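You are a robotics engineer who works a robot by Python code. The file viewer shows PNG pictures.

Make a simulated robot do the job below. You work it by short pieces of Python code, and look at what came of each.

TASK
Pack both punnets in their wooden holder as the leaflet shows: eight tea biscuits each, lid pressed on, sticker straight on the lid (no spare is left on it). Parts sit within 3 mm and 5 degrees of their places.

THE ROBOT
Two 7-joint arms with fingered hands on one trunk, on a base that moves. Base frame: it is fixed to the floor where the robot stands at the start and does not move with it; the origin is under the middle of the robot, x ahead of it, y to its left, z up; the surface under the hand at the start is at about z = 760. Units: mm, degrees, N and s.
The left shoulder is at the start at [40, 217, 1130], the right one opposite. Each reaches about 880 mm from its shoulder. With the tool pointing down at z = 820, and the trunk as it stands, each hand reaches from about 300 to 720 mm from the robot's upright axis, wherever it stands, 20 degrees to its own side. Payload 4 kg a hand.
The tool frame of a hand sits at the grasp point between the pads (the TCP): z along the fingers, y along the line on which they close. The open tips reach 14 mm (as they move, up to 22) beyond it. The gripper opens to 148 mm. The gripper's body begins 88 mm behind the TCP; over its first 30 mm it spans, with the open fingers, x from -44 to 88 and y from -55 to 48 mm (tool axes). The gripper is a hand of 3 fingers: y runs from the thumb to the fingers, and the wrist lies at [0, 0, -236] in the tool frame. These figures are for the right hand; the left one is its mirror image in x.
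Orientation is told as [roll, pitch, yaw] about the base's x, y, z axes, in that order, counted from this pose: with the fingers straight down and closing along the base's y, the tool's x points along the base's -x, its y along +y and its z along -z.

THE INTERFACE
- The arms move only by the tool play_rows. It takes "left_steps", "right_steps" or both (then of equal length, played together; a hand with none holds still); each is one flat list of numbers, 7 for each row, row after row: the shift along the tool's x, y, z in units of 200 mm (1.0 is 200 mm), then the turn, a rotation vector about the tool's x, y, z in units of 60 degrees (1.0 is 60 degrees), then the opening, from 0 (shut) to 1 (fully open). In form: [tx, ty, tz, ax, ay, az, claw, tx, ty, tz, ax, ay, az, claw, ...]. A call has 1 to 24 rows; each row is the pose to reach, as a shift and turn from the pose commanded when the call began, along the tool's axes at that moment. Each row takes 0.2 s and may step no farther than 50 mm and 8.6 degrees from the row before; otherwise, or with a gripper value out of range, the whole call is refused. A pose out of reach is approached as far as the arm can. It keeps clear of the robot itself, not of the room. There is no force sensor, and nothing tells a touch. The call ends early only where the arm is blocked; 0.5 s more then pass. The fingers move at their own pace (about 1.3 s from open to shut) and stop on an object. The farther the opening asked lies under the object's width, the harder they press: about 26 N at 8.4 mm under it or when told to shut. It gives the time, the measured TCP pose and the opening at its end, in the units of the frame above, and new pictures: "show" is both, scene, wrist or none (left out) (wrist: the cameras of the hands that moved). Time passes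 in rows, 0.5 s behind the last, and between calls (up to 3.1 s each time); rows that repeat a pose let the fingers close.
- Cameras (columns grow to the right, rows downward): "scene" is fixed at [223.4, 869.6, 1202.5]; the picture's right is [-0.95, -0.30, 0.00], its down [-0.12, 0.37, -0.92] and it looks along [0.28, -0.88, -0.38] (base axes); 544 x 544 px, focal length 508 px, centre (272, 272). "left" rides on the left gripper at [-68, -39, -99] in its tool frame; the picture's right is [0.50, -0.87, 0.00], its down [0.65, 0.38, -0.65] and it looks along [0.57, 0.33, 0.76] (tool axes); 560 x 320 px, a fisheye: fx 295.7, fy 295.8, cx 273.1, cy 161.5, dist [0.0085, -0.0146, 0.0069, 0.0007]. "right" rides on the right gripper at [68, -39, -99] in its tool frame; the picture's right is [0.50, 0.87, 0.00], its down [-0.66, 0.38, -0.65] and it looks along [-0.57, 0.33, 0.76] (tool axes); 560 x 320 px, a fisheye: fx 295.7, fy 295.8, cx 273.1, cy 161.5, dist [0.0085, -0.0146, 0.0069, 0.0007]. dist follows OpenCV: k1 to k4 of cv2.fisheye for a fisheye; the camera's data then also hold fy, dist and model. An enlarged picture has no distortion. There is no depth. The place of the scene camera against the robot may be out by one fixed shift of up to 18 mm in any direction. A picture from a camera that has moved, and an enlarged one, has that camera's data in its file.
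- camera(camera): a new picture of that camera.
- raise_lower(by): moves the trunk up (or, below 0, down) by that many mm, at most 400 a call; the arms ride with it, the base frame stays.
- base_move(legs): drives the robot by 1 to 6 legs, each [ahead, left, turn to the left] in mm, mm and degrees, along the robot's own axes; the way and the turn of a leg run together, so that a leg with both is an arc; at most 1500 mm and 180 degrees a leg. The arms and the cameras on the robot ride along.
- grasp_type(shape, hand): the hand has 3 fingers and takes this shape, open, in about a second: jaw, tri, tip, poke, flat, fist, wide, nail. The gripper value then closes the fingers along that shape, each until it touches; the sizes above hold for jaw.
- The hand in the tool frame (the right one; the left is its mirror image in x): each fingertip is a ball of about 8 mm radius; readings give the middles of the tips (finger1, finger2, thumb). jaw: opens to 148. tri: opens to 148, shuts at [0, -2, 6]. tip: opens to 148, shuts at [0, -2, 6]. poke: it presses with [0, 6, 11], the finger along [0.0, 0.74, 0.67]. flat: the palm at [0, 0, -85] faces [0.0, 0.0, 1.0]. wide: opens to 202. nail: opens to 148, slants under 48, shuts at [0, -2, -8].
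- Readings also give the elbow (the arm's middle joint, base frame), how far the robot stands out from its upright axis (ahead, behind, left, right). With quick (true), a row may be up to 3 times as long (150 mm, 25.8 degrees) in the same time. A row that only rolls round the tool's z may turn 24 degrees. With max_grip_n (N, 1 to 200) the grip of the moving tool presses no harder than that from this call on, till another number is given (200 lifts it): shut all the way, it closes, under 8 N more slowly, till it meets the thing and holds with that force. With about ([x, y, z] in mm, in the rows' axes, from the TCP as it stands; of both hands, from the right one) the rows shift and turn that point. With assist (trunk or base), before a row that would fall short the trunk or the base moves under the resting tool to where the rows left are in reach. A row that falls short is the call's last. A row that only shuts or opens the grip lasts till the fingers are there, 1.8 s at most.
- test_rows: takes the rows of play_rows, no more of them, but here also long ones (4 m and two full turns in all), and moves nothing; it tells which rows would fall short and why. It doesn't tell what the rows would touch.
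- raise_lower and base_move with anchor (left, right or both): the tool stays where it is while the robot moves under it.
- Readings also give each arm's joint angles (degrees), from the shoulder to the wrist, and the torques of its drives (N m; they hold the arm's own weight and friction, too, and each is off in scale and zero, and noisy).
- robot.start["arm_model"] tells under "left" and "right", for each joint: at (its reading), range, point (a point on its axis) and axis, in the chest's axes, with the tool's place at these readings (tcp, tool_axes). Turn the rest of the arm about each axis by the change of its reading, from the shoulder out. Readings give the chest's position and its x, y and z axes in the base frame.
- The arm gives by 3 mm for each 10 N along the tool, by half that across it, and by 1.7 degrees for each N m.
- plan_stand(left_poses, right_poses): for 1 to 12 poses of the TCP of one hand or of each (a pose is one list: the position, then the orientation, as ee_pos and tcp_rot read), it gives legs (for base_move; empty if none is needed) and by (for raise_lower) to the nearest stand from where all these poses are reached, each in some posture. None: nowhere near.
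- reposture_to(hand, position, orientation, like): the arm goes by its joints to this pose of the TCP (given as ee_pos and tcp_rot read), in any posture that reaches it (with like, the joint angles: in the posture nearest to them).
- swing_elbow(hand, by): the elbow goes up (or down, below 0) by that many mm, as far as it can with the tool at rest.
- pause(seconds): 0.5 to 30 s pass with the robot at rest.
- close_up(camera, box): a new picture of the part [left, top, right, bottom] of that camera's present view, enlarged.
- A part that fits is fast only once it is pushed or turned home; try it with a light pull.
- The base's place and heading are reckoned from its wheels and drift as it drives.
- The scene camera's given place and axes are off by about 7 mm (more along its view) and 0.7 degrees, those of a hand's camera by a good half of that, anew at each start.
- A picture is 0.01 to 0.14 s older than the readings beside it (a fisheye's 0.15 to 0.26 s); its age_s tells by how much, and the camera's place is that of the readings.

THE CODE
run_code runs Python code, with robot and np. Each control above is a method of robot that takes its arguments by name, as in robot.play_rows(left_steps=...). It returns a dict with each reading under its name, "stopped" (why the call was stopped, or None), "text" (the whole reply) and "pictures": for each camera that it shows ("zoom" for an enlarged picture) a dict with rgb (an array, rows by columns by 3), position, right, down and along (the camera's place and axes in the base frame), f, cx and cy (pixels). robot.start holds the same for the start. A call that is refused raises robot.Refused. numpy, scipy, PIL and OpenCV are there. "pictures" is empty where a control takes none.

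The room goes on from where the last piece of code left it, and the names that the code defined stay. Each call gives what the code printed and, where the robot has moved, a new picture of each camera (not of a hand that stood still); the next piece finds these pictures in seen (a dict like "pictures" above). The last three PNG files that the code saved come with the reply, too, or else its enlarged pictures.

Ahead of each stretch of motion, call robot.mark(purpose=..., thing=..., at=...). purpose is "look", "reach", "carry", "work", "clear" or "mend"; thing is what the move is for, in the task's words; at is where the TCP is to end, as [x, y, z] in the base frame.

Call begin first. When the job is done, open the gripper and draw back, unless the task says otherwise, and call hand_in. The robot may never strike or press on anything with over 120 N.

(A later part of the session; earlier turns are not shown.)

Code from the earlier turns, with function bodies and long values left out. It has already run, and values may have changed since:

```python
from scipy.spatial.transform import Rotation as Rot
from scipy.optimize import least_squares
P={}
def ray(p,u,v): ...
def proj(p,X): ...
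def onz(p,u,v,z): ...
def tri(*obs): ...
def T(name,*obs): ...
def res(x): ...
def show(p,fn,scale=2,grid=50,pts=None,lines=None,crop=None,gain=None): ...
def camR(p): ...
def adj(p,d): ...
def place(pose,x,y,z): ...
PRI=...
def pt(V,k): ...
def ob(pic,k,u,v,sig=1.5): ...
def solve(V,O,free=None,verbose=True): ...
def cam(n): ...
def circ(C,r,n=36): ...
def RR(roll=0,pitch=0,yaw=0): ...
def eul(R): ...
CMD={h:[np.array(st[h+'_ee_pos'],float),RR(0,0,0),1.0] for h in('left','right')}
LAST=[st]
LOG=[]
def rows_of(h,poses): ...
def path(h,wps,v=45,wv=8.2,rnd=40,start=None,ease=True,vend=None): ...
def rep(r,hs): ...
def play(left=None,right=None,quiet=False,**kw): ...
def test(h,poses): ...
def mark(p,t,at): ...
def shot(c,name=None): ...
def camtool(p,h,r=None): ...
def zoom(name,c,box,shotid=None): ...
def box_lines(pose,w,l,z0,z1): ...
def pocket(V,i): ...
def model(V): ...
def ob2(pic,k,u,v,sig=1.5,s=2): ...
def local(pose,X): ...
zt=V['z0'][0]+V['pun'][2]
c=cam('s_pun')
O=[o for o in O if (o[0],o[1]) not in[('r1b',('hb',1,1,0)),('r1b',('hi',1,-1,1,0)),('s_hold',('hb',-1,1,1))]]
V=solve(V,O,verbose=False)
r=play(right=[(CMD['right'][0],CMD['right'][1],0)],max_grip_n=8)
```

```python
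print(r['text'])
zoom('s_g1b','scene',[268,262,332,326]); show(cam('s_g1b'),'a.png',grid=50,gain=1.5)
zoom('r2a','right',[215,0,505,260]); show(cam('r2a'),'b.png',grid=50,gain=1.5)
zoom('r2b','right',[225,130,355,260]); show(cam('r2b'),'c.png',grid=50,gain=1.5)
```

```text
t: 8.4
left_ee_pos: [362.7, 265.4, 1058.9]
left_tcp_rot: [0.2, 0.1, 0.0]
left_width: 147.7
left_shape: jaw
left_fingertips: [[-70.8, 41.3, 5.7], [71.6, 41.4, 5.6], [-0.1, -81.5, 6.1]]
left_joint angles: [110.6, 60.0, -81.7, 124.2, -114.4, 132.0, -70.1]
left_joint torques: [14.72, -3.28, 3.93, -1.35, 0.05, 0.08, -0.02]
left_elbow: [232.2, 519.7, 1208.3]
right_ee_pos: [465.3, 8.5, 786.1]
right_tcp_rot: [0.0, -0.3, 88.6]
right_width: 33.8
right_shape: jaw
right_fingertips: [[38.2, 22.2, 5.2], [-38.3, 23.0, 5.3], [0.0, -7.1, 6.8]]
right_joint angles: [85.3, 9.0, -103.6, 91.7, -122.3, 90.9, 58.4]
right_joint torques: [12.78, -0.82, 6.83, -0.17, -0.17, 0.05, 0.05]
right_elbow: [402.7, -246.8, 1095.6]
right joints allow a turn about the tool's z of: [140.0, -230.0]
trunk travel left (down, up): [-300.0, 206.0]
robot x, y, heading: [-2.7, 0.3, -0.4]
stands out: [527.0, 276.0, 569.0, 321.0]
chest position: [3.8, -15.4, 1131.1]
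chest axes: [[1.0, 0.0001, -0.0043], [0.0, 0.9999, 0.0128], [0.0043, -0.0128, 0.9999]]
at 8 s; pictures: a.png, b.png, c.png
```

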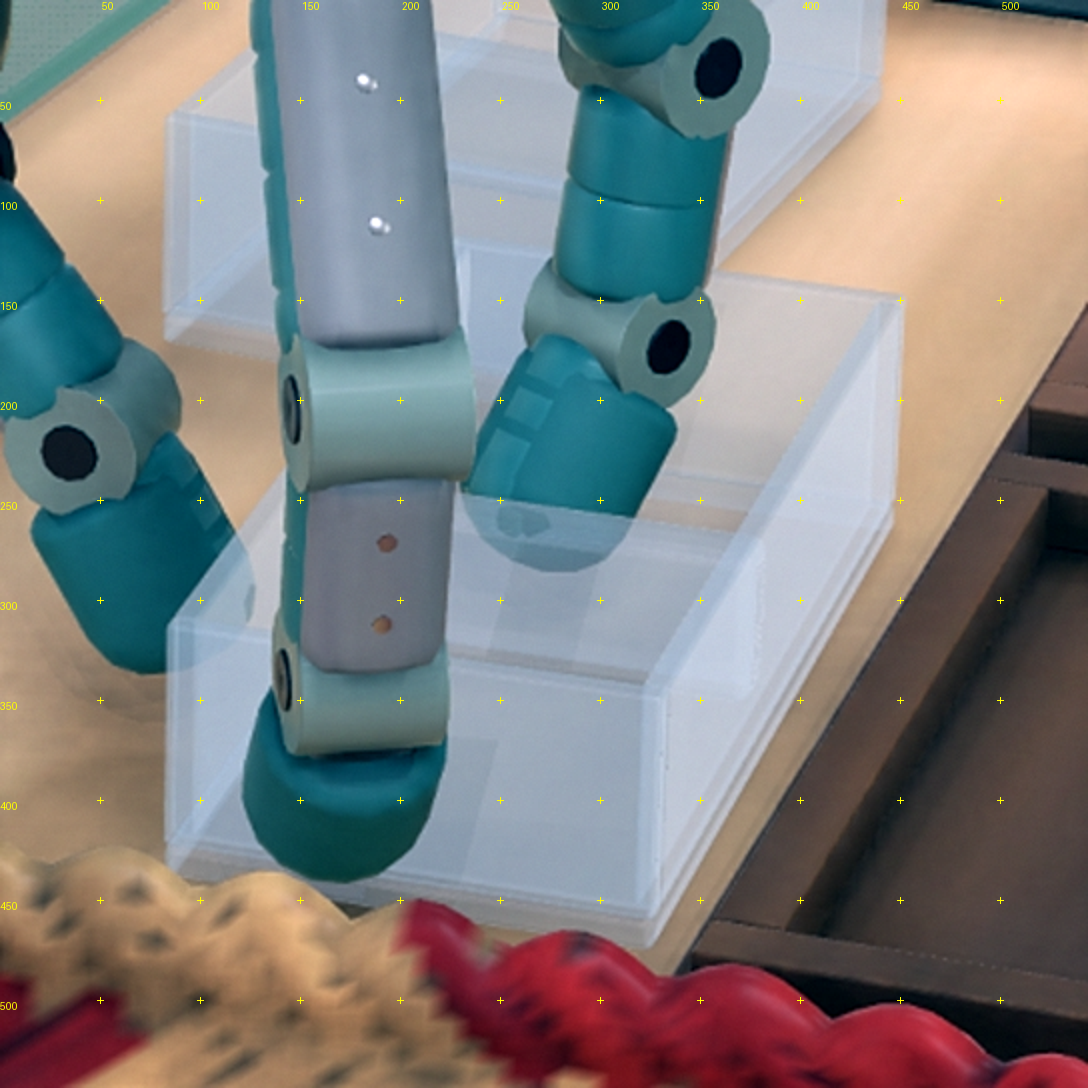

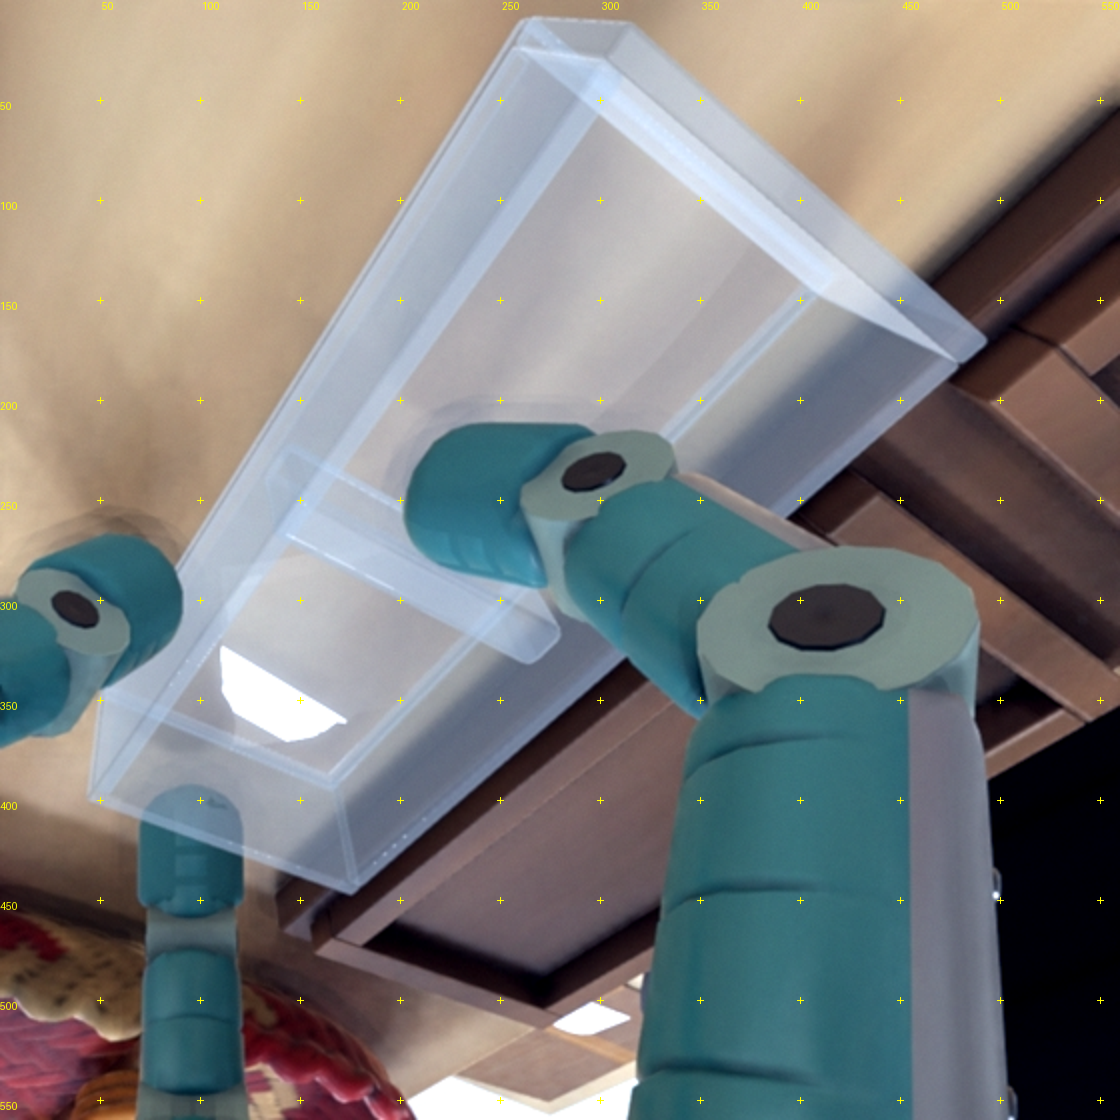

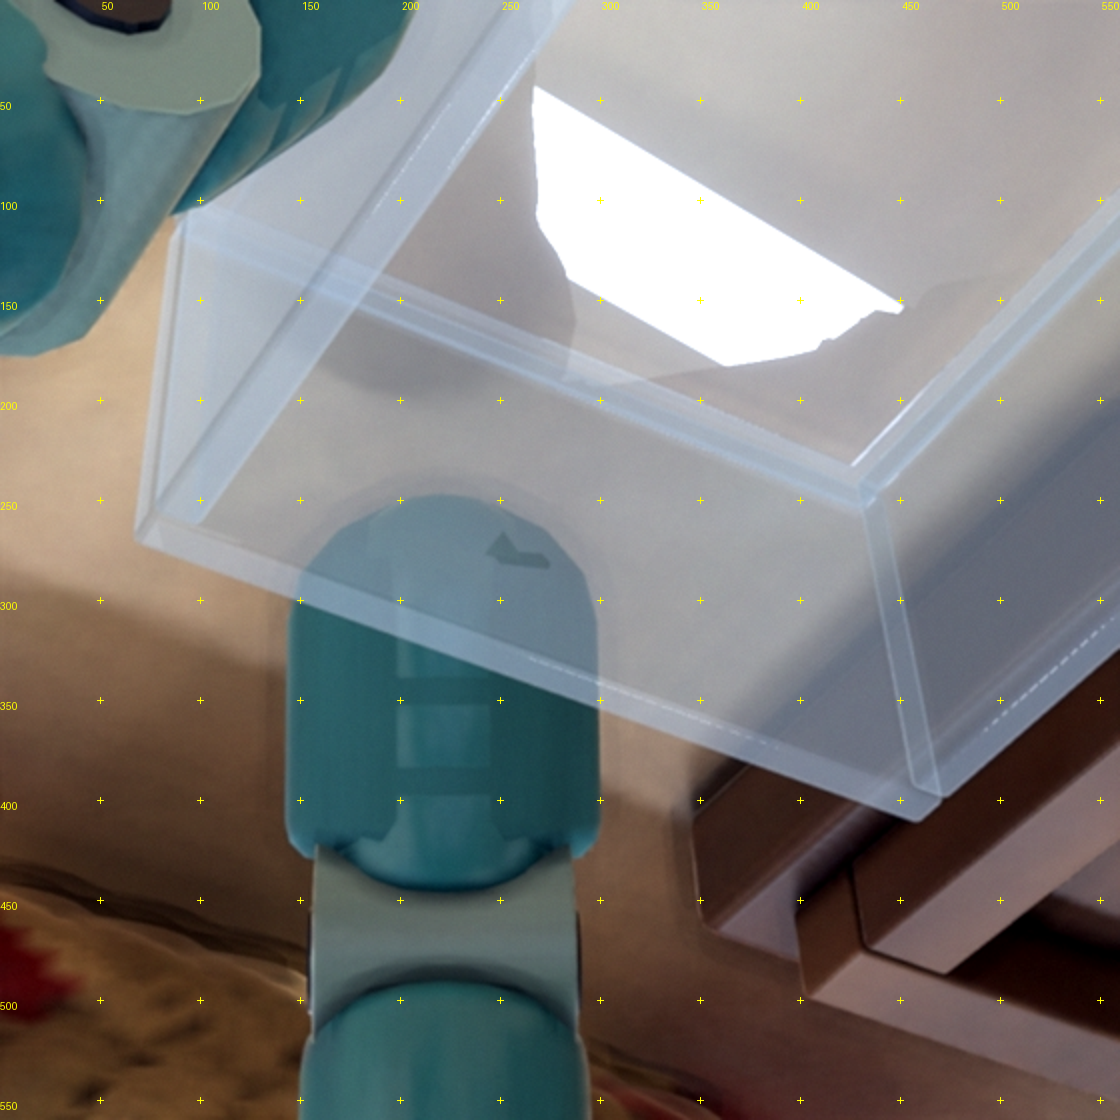

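```python
def fit6(obs,x0,dims,fixed=None):
    def X(x,k): return x[:3]+Rot.from_euler('xyz',x[3:],degrees=True).apply([k[0]*dims[0]/2,k[1]*dims[1]/2,k[2]*dims[2]])
    f=lambda x:np.concatenate([proj(cam(n),X(x,k))[0]-[u/2,v/2] for n,k,u,v in obs])
    s=least_squares(f,np.array(x0,float),loss='soft_l1',f_scale=2); print(s.x,np.round(s.fun,1)); return s.x
x=fit6([('s_g1b',(1,1,1),167,625),('s_g1b',(-1,1,1),655,692),('s_g1b',(-1,-1,1),904,295),('s_g1b',(-1,1,0),650,948),('s_g1b',(1,1,0),167,874),('s_g1b',(-1,-1,0),893,522),
 ('r2a',(1,1,1),87,798),('r2a',(-1,1,1),353,894),('r2a',(-1,-1,1),988,342),('r2a',(1,-1,1),629,20),('r2a',(1,-1,0),525,17)],[430,-18,760,0,0,0],V['pun'])
Rt=RR(*r['right_tcp_rot']); tips=[np.array(r['right_ee_pos'])+Rt@np.array(t) for t in r['right_fingertips']]
print(tips); print([Rot.from_euler('xyz',x[3:],degrees=True).inv().apply(t-x[:3]) for t in tips])
zoom('s_g1c','scene',[240,240,330,330])
show(cam('s_g1c'),'a.png',pts=tips,grid=0,lines=model(V)); show(cam('r2a'),'b.png',pts=tips,grid=0,lines=model(V))
```

```text
[437.15 -18.61 759.09   0.34   1.03   0.39] [-2.4  1.6 -0.6 -0.  -6.2  0.  -0.6 -1.3 -1.9  2.1 -4.3  3.1  7.7  0.9  6.9  0.8  6.5 -3.6  3.1  2.1  1.6  2.1]
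[array([442.17, -29.12, 780.7 ]), array([443.24,  47.38, 781.  ]), array([472.4 ,   8.36, 779.3 ])]
[array([  4.56, -10.42,  21.76]), array([ 6.14, 66.07, 21.63]), array([35.06, 26.85, 20.68])]
at 8 s; pictures: a.png, b.png
```

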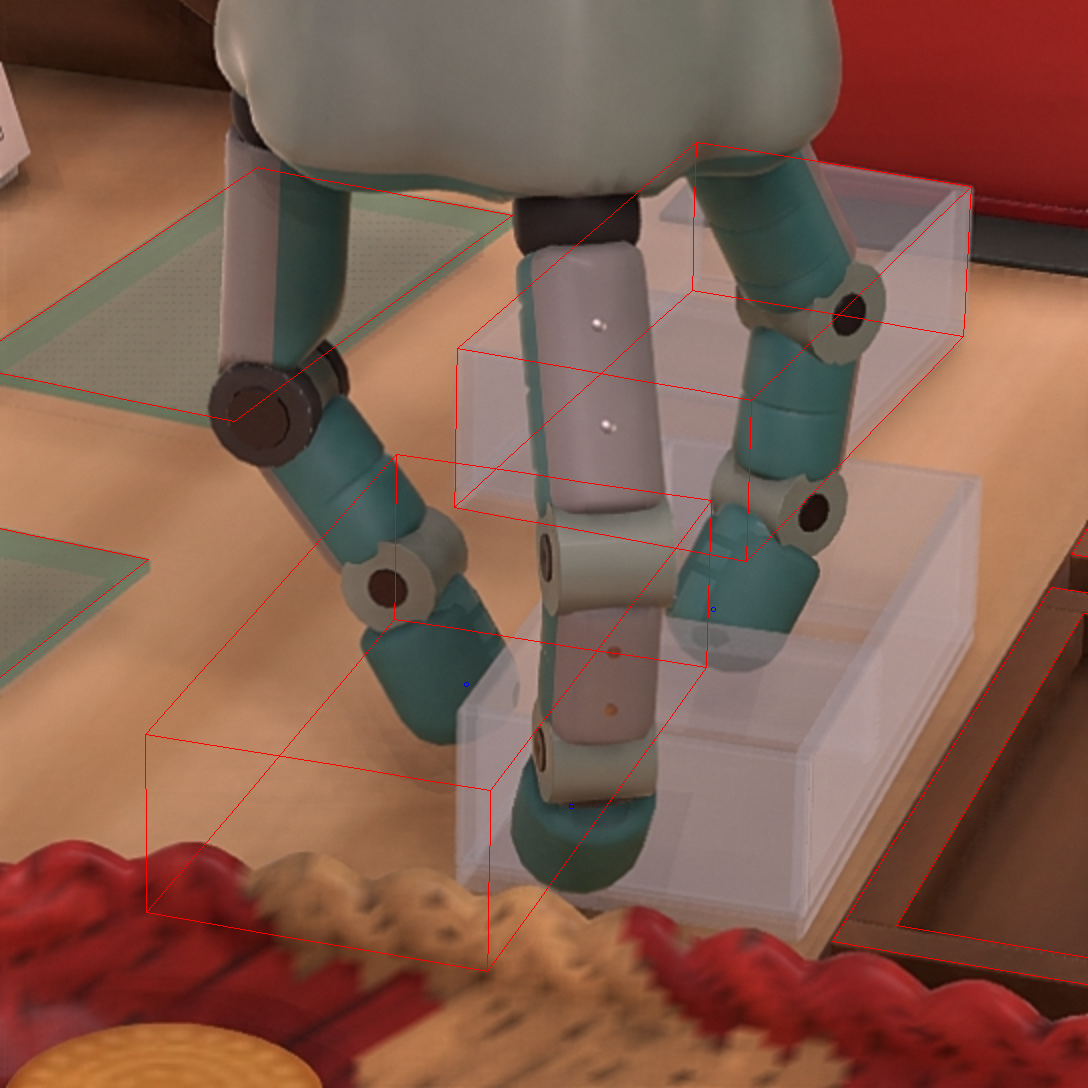

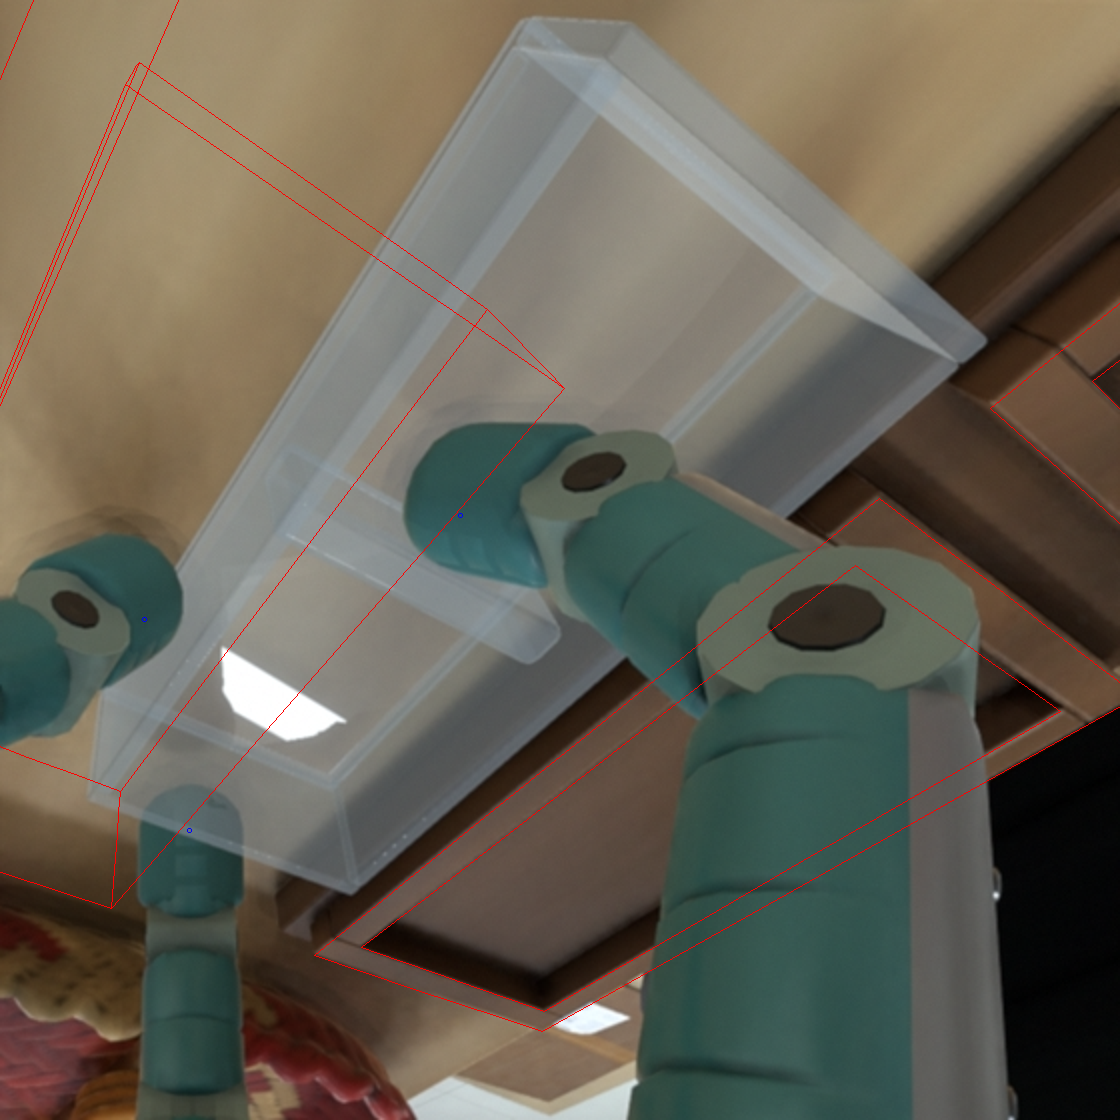

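```python
mark('carry','first punnet',[384,33,798])
p=CMD['right'][0]
r=play(right=path('right',[(p+[0,0,30],None,None)],v=10))
zoom('s_g2','scene',[262,250,332,320]); show(cam('s_g2'),'a.png',grid=50,gain=1.5)
zoom('r3a','right',[215,0,505,260]); show(cam('r3a'),'b.png',grid=50,gain=1.5)
```

```text
right t 10.1 pos [465.6, 8.6, 813.6] err [-0.2  2.3 -2.4] rot [0.0, -0.3, 88.6] w 34.8 tips [[35.7, 19.9, 4.7], [-37.1, 20.2, 5.3], [0.6, -5.5, 5.0]] q [88.3, 9.2, -102.4, 93.1, -120.5, 93.0, 58.0] elb [404.8, -242.9, 1111.9]
at 10 s; pictures: scene, right, a.png, b.png
```

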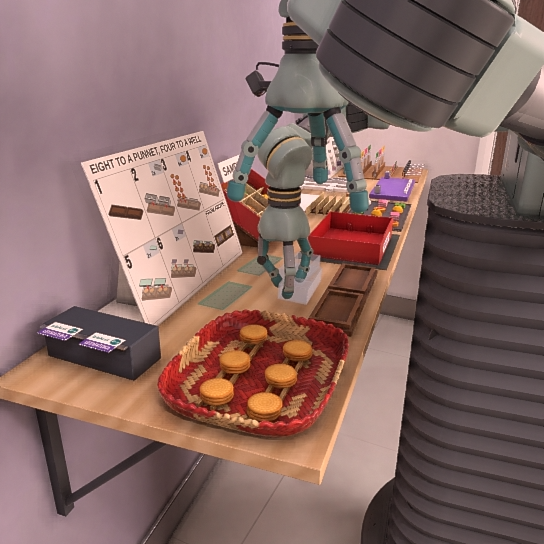

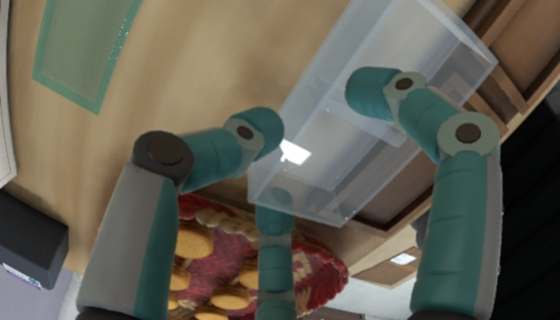

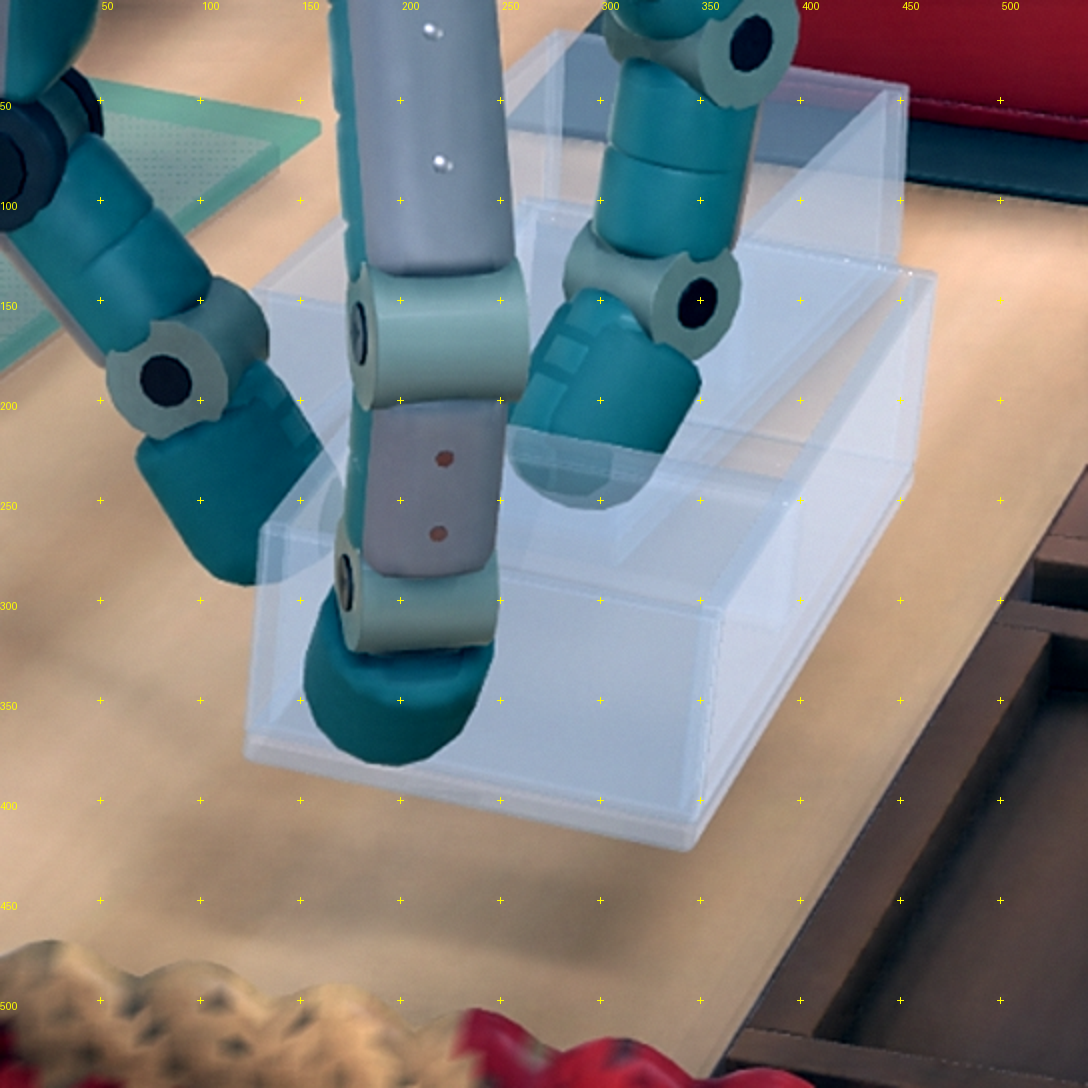

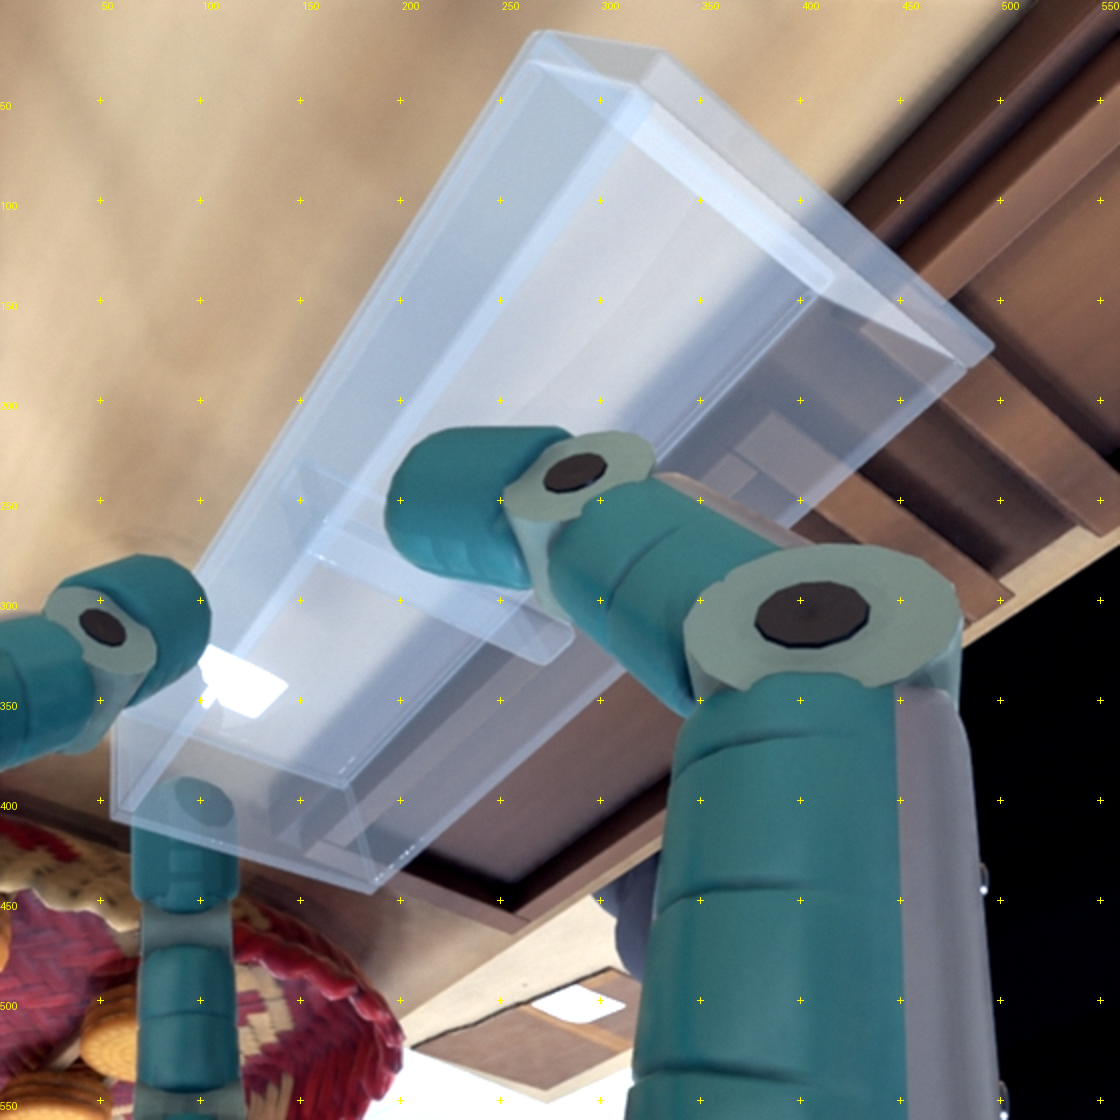

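```python
x=fit6([('s_g2',(1,1,1),261,523),('s_g2',(-1,1,1),718,613),('s_g2',(-1,-1,1),936,273),('s_g2',(-1,1,0),690,853),('s_g2',(1,1,0),243,756),('s_g2',(-1,-1,0),913,484),('s_g2',(1,-1,1),520,198),
 ('r3a',(1,1,1),110,818),('r3a',(-1,1,1),372,895),('r3a',(-1,-1,1),995,347),('r3a',(1,-1,1),664,52),('r3a',(1,-1,0),536,29)],[430,-18,790,0,0,0],V['pun'])
x=fit6([('s_g2',(1,1,1),261,523),('s_g2',(-1,1,1),718,613),('s_g2',(-1,-1,1),936,273),('s_g2',(-1,1,0),690,853),('s_g2',(1,1,0),243,756),('s_g2',(-1,-1,0),913,484),('s_g2',(1,-1,1),520,198)],[430,-18,790,0,0,0],V['pun'])
x=fit6([('r3a',(1,1,1),110,818),('r3a',(-1,1,1),372,895),('r3a',(-1,-1,1),995,347),('r3a',(1,-1,1),664,52),('r3a',(1,-1,0),536,29),('r3a',(1,1,0),113,712)],[430,-18,790,0,0,0],V['pun'])
show(cam('r3a'),'b.png',grid=0,gain=1.5,lines=model(V))
print(camtool(P['r3a'],'right'),camtool(P['r2a'],'right',LOG[-2][0]))
```

```text
[437.51 -18.56 787.69   0.67  -3.32   0.24] [-0.2  1.1 -2.   0.3 -1.5 -0.4 -0.1 -2.5 -0.4  0.6 -2.3  1.8  0.4 -0.3  3.4 -0.2  2.1 -0.4  0.6 -0.1  1.1  0.2  0.2  1.9]
[436.18 -14.12 789.77   0.76  -3.44   0.27] [ 0.   0.5 -0.4  0.3  0.1 -0.6  1.  -1.8 -0.5  0.7 -1.   2.1  1.  -1.1]
[438.39 -18.42 788.41   0.53  -3.58   0.14] [ 0.8  0.9  0.1  0.3  0.2  0.6  0.3 -0.5 -1.2  0.5 -0.2 -6.4]
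(array([ 69.52, -40.22, -99.97]), array([[ 0.5 , -0.65, -0.57],
       [ 0.87,  0.38,  0.33],
       [-0.  , -0.65,  0.76]])) (array([ 68.94, -39.51, -98.76]), array([[ 0.5 , -0.65, -0.57],
       [ 0.87,  0.38,  0.33],
       [-0.  , -0.66,  0.76]]))
at 10 s; pictures: b.png
```

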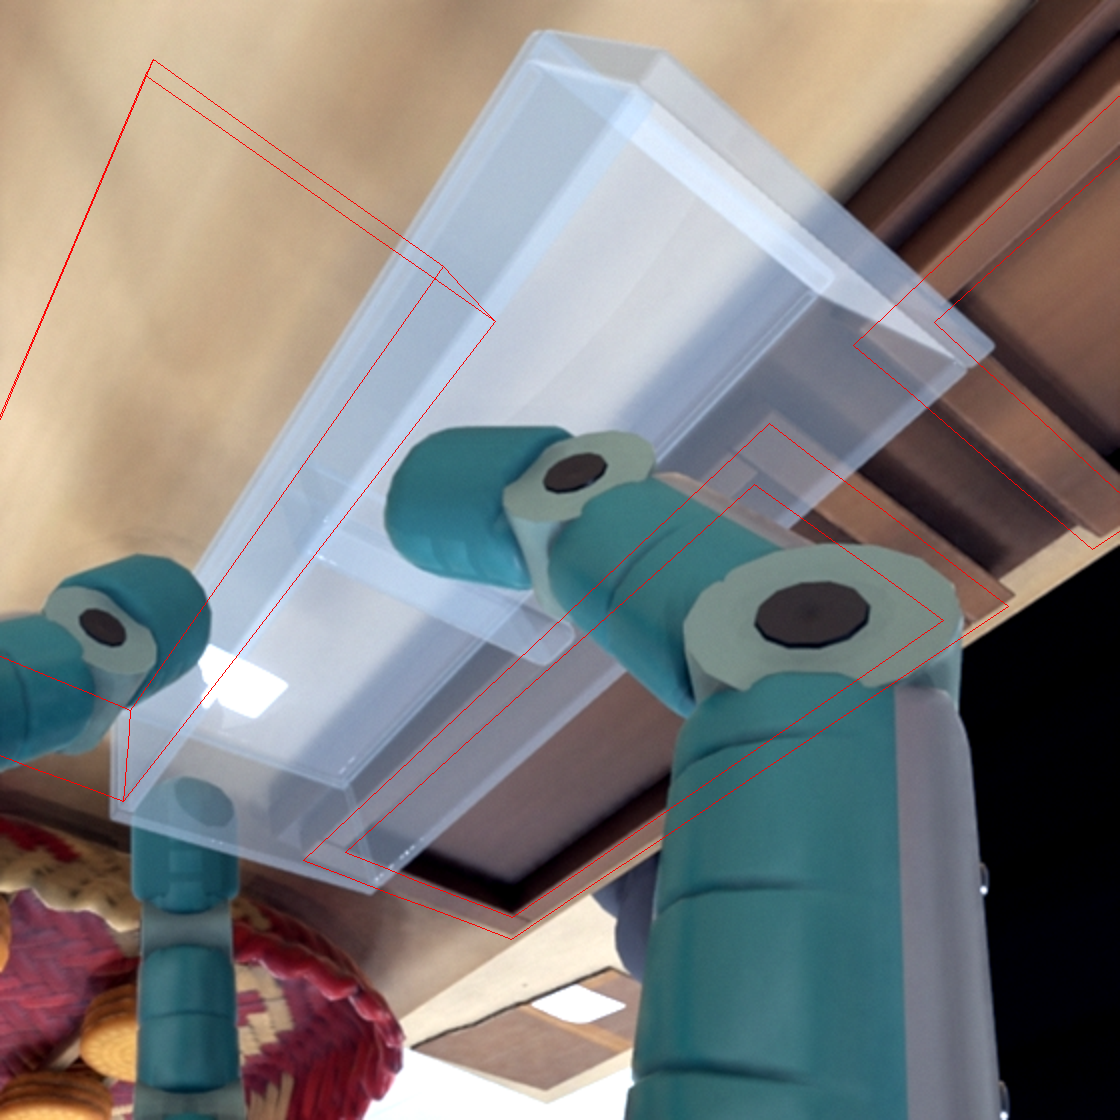

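```python
def moveobj(h,cur,des):
    Rc=Rot.from_euler('xyz',cur[3:],degrees=True).as_matrix(); Rd=Rot.from_euler('xyz',des[3:],degrees=True).as_matrix()
    D=Rd@Rc.T; return np.array(des[:3])+D@(CMD[h][0]-np.array(cur[:3])), D@CMD[h][1]
pk=pocket(V,1); print(pk)
p,R=moveobj('right',[437.9,-18.6,788,0.6,-3.45,0.2],[pk[0],pk[1],785,0,0,pk[2]]); print(p,eul(R))
mark('carry','first punnet',p-[0,0,12])
r=play(right=path('right',[((CMD['right'][0]+p)/2+[0,0,6],None,None),(p,R,None)],v=22),max_grip_n=5)
zoom('s_g3','scene',[302,262,372,332]); show(cam('s_g3'),'a.png',grid=50,gain=1.5,lines=model(V))
zoom('r4a','right',[215,0,505,260]); show(cam('r4a'),'b.png',grid=50,gain=1.5)
zoom('r4b','right',[235,140,365,260]); show(cam('r4b'),'c.png',grid=50,gain=1.5)
```

```text
[357.54   8.89  -1.27]
[387.71  33.31 811.  ] [ 3.43  0.69 87.28]
right t 11.9 pos [386.8, 34.0, 810.2] err [-0.91  0.69 -0.8 ] rot [3.6, 0.8, 87.2] w 34.7 tips [[37.1, 18.8, 6.0], [-36.9, 19.8, 6.4], [-0.2, -5.8, 4.8]] q [86.2, 5.6, -101.5, 102.5, -121.9, 96.1, 71.0] elb [404.5, -224.7, 1097.8]
at 12 s; pictures: scene, right, a.png, b.png, c.png
```

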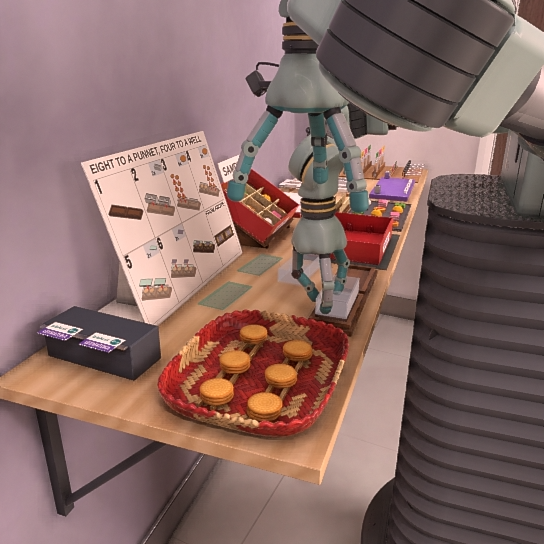

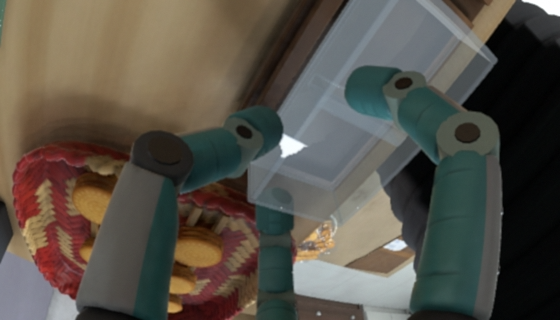

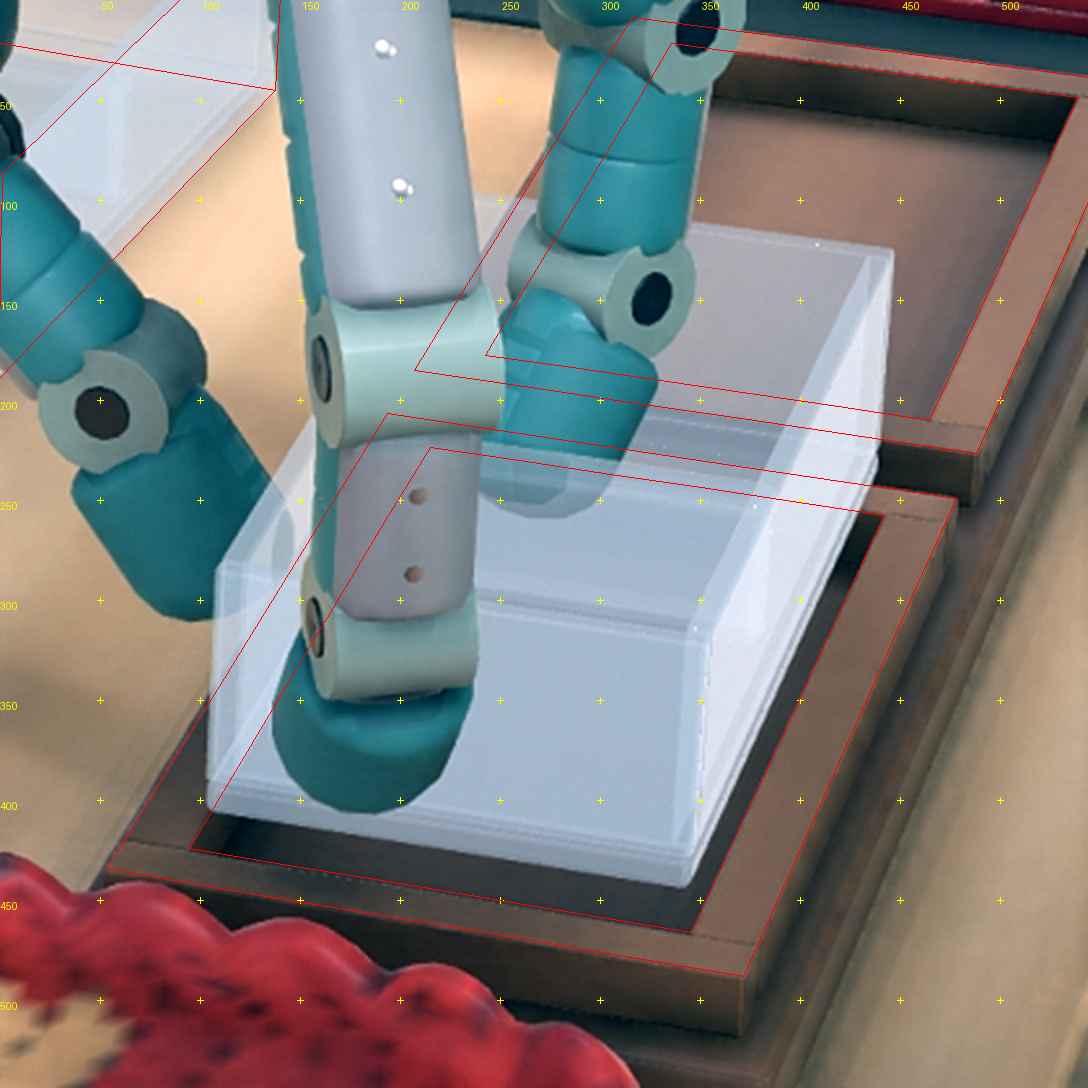

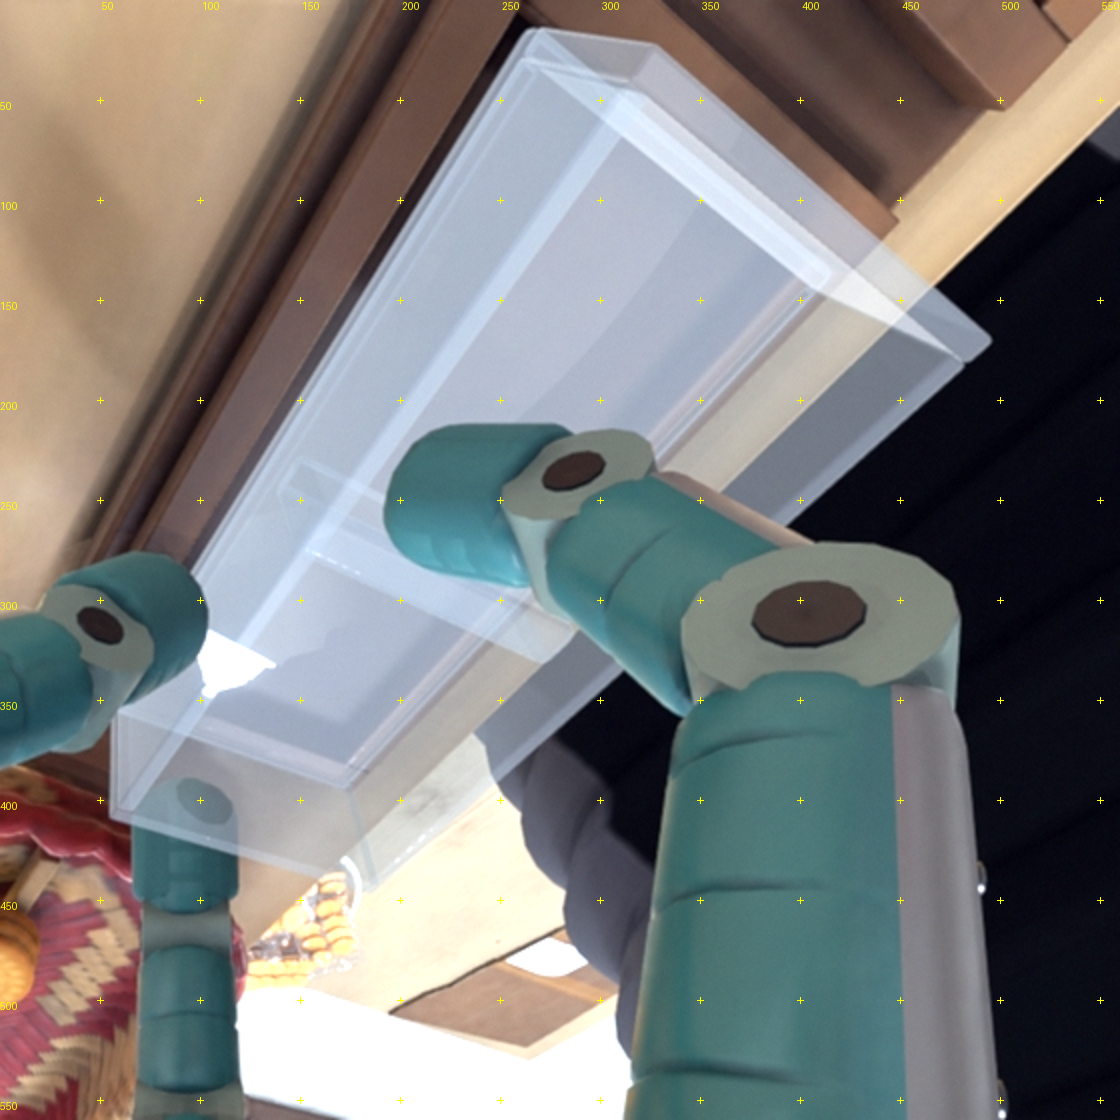

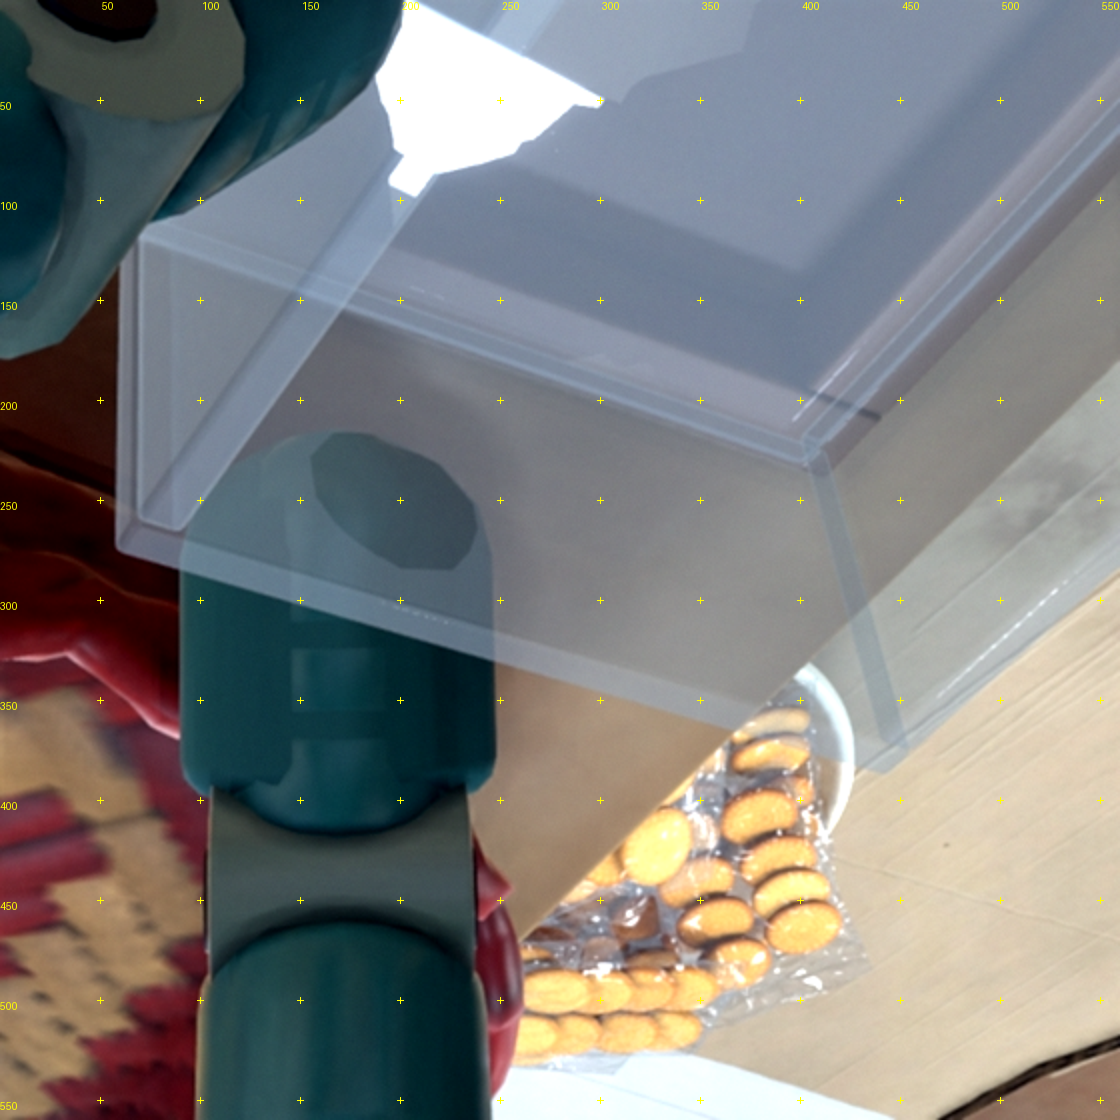

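```python
def pun6(name,k):
    def f(V): 
        x=V[name]; d=V['pun']; return x[:3]+Rot.from_euler('xyz',x[3:],degrees=True).apply([k[0]*d[0]/2,k[1]*d[1]/2,k[2]*d[2]])
    return ('fn',f,name,k)
V['q1']=np.array([357.5,9,785,0,0,-1.])
for n,k,u,v in [('s_g3',(1,1,1),216,565),('s_g3',(-1,1,1),708,643),('s_g3',(-1,-1,1),894,250),('s_g3',(-1,1,0),688,889),('s_g3',(1,1,0),206,809),('s_g3',(-1,-1,0),877,470),
  ('r4a',(1,1,1),110,817),('r4a',(-1,1,1),370,892),('r4a',(-1,-1,1),993,341),('r4a',(1,-1,1),656,45),('r4a',(1,-1,0),531,27),('r4b',(1,1,1),115,548),('r4b',(-1,1,1),886,773),('r4b',(-1,1,0),808,441)]: ob2(n,pun6('q1',k),u,v)
for n,k,u,v in [('r4a',('ho',1,-1,-1,1),899,221),('r4a',('ho',-1,-1,1,1),1003,109),('r4b',('hi',1,-1,1,1),808,392),('r4b',('hi',1,-1,1,0),797,268),
   ('r4b',('fn',lambda V:place(V['h'],-V['hd'][2]/2,V['hd'][4]/2+V['hd'][1]/2,V['z0'][0]+V['hd'][6])),880,419)]: ob2(n,k,u,v)
V=solve(V,O); print(pocket(V,1))
show(cam('r4a'),'b.png',grid=0,gain=1.5,lines=model(V))
```

```text
cost 91.08739419525412 125
s [17.41 -1.77 15.11 -0.07 -0.34 -0.73] +- [3.51 1.9  3.33 0.07 0.2  0.12]
r [-0.03  1.33  2.52 -0.09 -0.45  0.12] +- [0.79 1.14 1.41 0.11 0.19 0.17]
l [ 0.65  0.63  1.32 -0.09  0.07  0.02] +- [1.69 1.72 2.82 0.22 0.22 0.23]
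z0 [760.23] +- [1.6]
pun [ 55.52 115.03  30.1 ] +- [0.24 0.48 0.23]
p1 [476.96   6.39  -1.15] +- [0.58 0.68 0.24]
p2 [ 474.86 -154.27   -5.78] +- [0.77 0.92 0.3 ]
lid [ 56.26 116.63   7.66] +- [0.45 0.62 0.43]
l1 [580.63  10.16  -7.36] +- [0.87 1.03 0.34]
l2 [ 571.35 -167.58   -8.19] +- [0.97 1.13 0.34]
h [355.53 -65.56  -1.18] +- [0.55 0.69 0.22]
hd [ 58.39 116.34  72.99 132.78 147.08  11.86  19.44] +- [0.33 0.59 0.34 0.58 0.58 0.4  0.32]
hb [ 83.37 291.59] +- [0.66 1.46]
stk [54.39 35.17 59.4 ] +- [0.44 0.44 0.57]
s1 [641.48 319.5   -5.14] +- [1.6  1.67 0.54]
s2 [720.94 312.66  -5.04] +- [1.75 1.85 0.57]
ba [468.95 154.92 781.33] +- [1.23 1.67 1.95]
bb [466.71 243.43 781.42] +- [1.41 1.77 1.94]
be [391.26 253.37 780.56] +- [1.41 2.07 2.38]
bf [390.52 327.63 780.36] +- [1.51 1.89 2.23]
tc [298.05 394.94] +- [1.74 2.28]
k1 [590.92 248.32] +- [1.65 1.82]
n_tr3.8 [ 0.25 -0.25  0.26  0.02  0.16 -0.06] +- [0.51 0.5  0.44 0.09 0.11 0.08]
q1 [357.1    9.03 785.48  -0.43   0.38  -1.08] +- [0.55 0.67 1.59 0.16 0.23 0.24]
n_tr11.9 [-0.24  0.04 -0.01  0.02 -0.14 -0.04] +- [0.51 0.48 0.5  0.09 0.11 0.09]
  big ('s_pun', ('pun', 'p2', -1, -1, 0)) [ 0.18 -3.37]
  big ('r_bask', ('ho', 1, 1, 1, 1)) [4.46 0.05]
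  big ('r_bask', ('hi', 1, 1, 1, 1)) [0.85 3.23]
  big ('r4b', ('hi', 1, -1, 1, 0)) [-6.06 25.16]
[357.05   7.96  -1.18]
at 12 s; pictures: b.png
```

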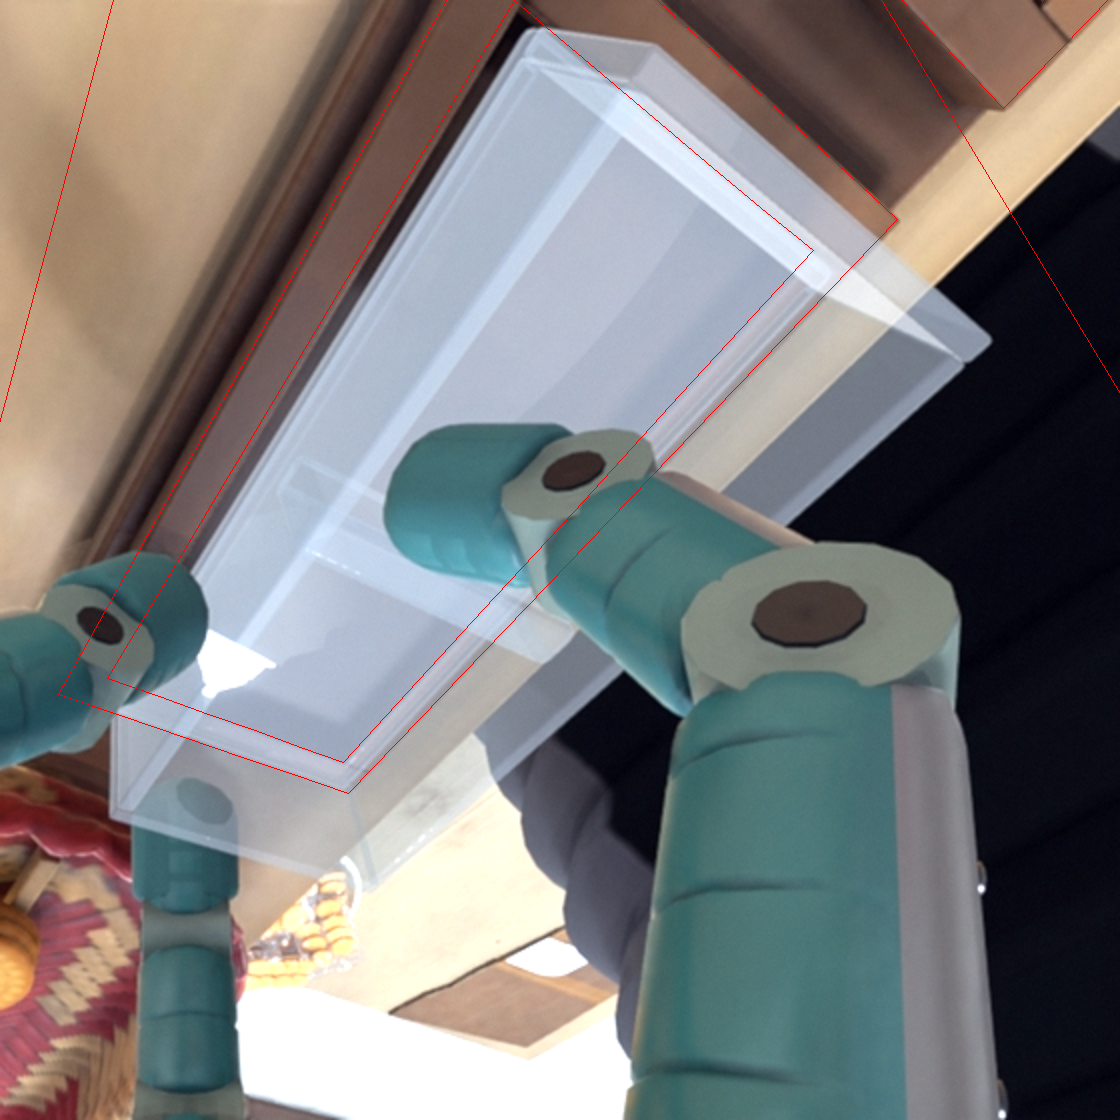

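```python
O=[o for o in O if (o[0],o[1]) not in[('r4b',('hi',1,-1,1,0))]]
V=solve(V,O,verbose=False); pk=pocket(V,1); print(V['q1'],pk)
zf=V['z0'][0]+V['hd'][5]
p1_,R=moveobj('right',V['q1'],[pk[0],pk[1],781,0,0,pk[2]]); p2_,R=moveobj('right',V['q1'],[pk[0],pk[1],zf-0.5,0,0,pk[2]])
mark('carry','first punnet',p2_)
r=play(right=path('right',[(p1_,R,None),(p2_,R,None)],v=4.5,rnd=2))
zoom('s_g4','scene',[302,262,372,332]); show(cam('s_g4'),'a.png',grid=0,gain=1.5,lines=box_lines(pk,V['pun'][0],V['pun'][1],zf,zf+V['pun'][2]))
zoom('r5a','right',[215,0,505,260]); show(cam('r5a'),'b.png',grid=0,gain=1.5,lines=box_lines(pk,V['pun'][0],V['pun'][1],zf,zf+V['pun'][2]))
```

```text
[357.06   8.95 785.42  -0.47   0.38  -1.1 ] [357.04   8.08  -1.19]
right t 13.2 pos [387.2, 34.7, 798.1] err [-0.35  2.51  0.25] rot [3.2, 0.0, 87.1] w 35.8 tips [[37.1, 18.8, 6.0], [-37.8, 19.5, 5.2], [0.8, -6.8, 4.5]] q [84.8, 6.1, -102.0, 102.7, -123.3, 94.7, 71.6] elb [404.5, -226.0, 1090.3]
at 13 s; pictures: scene, right, a.png, b.png
```

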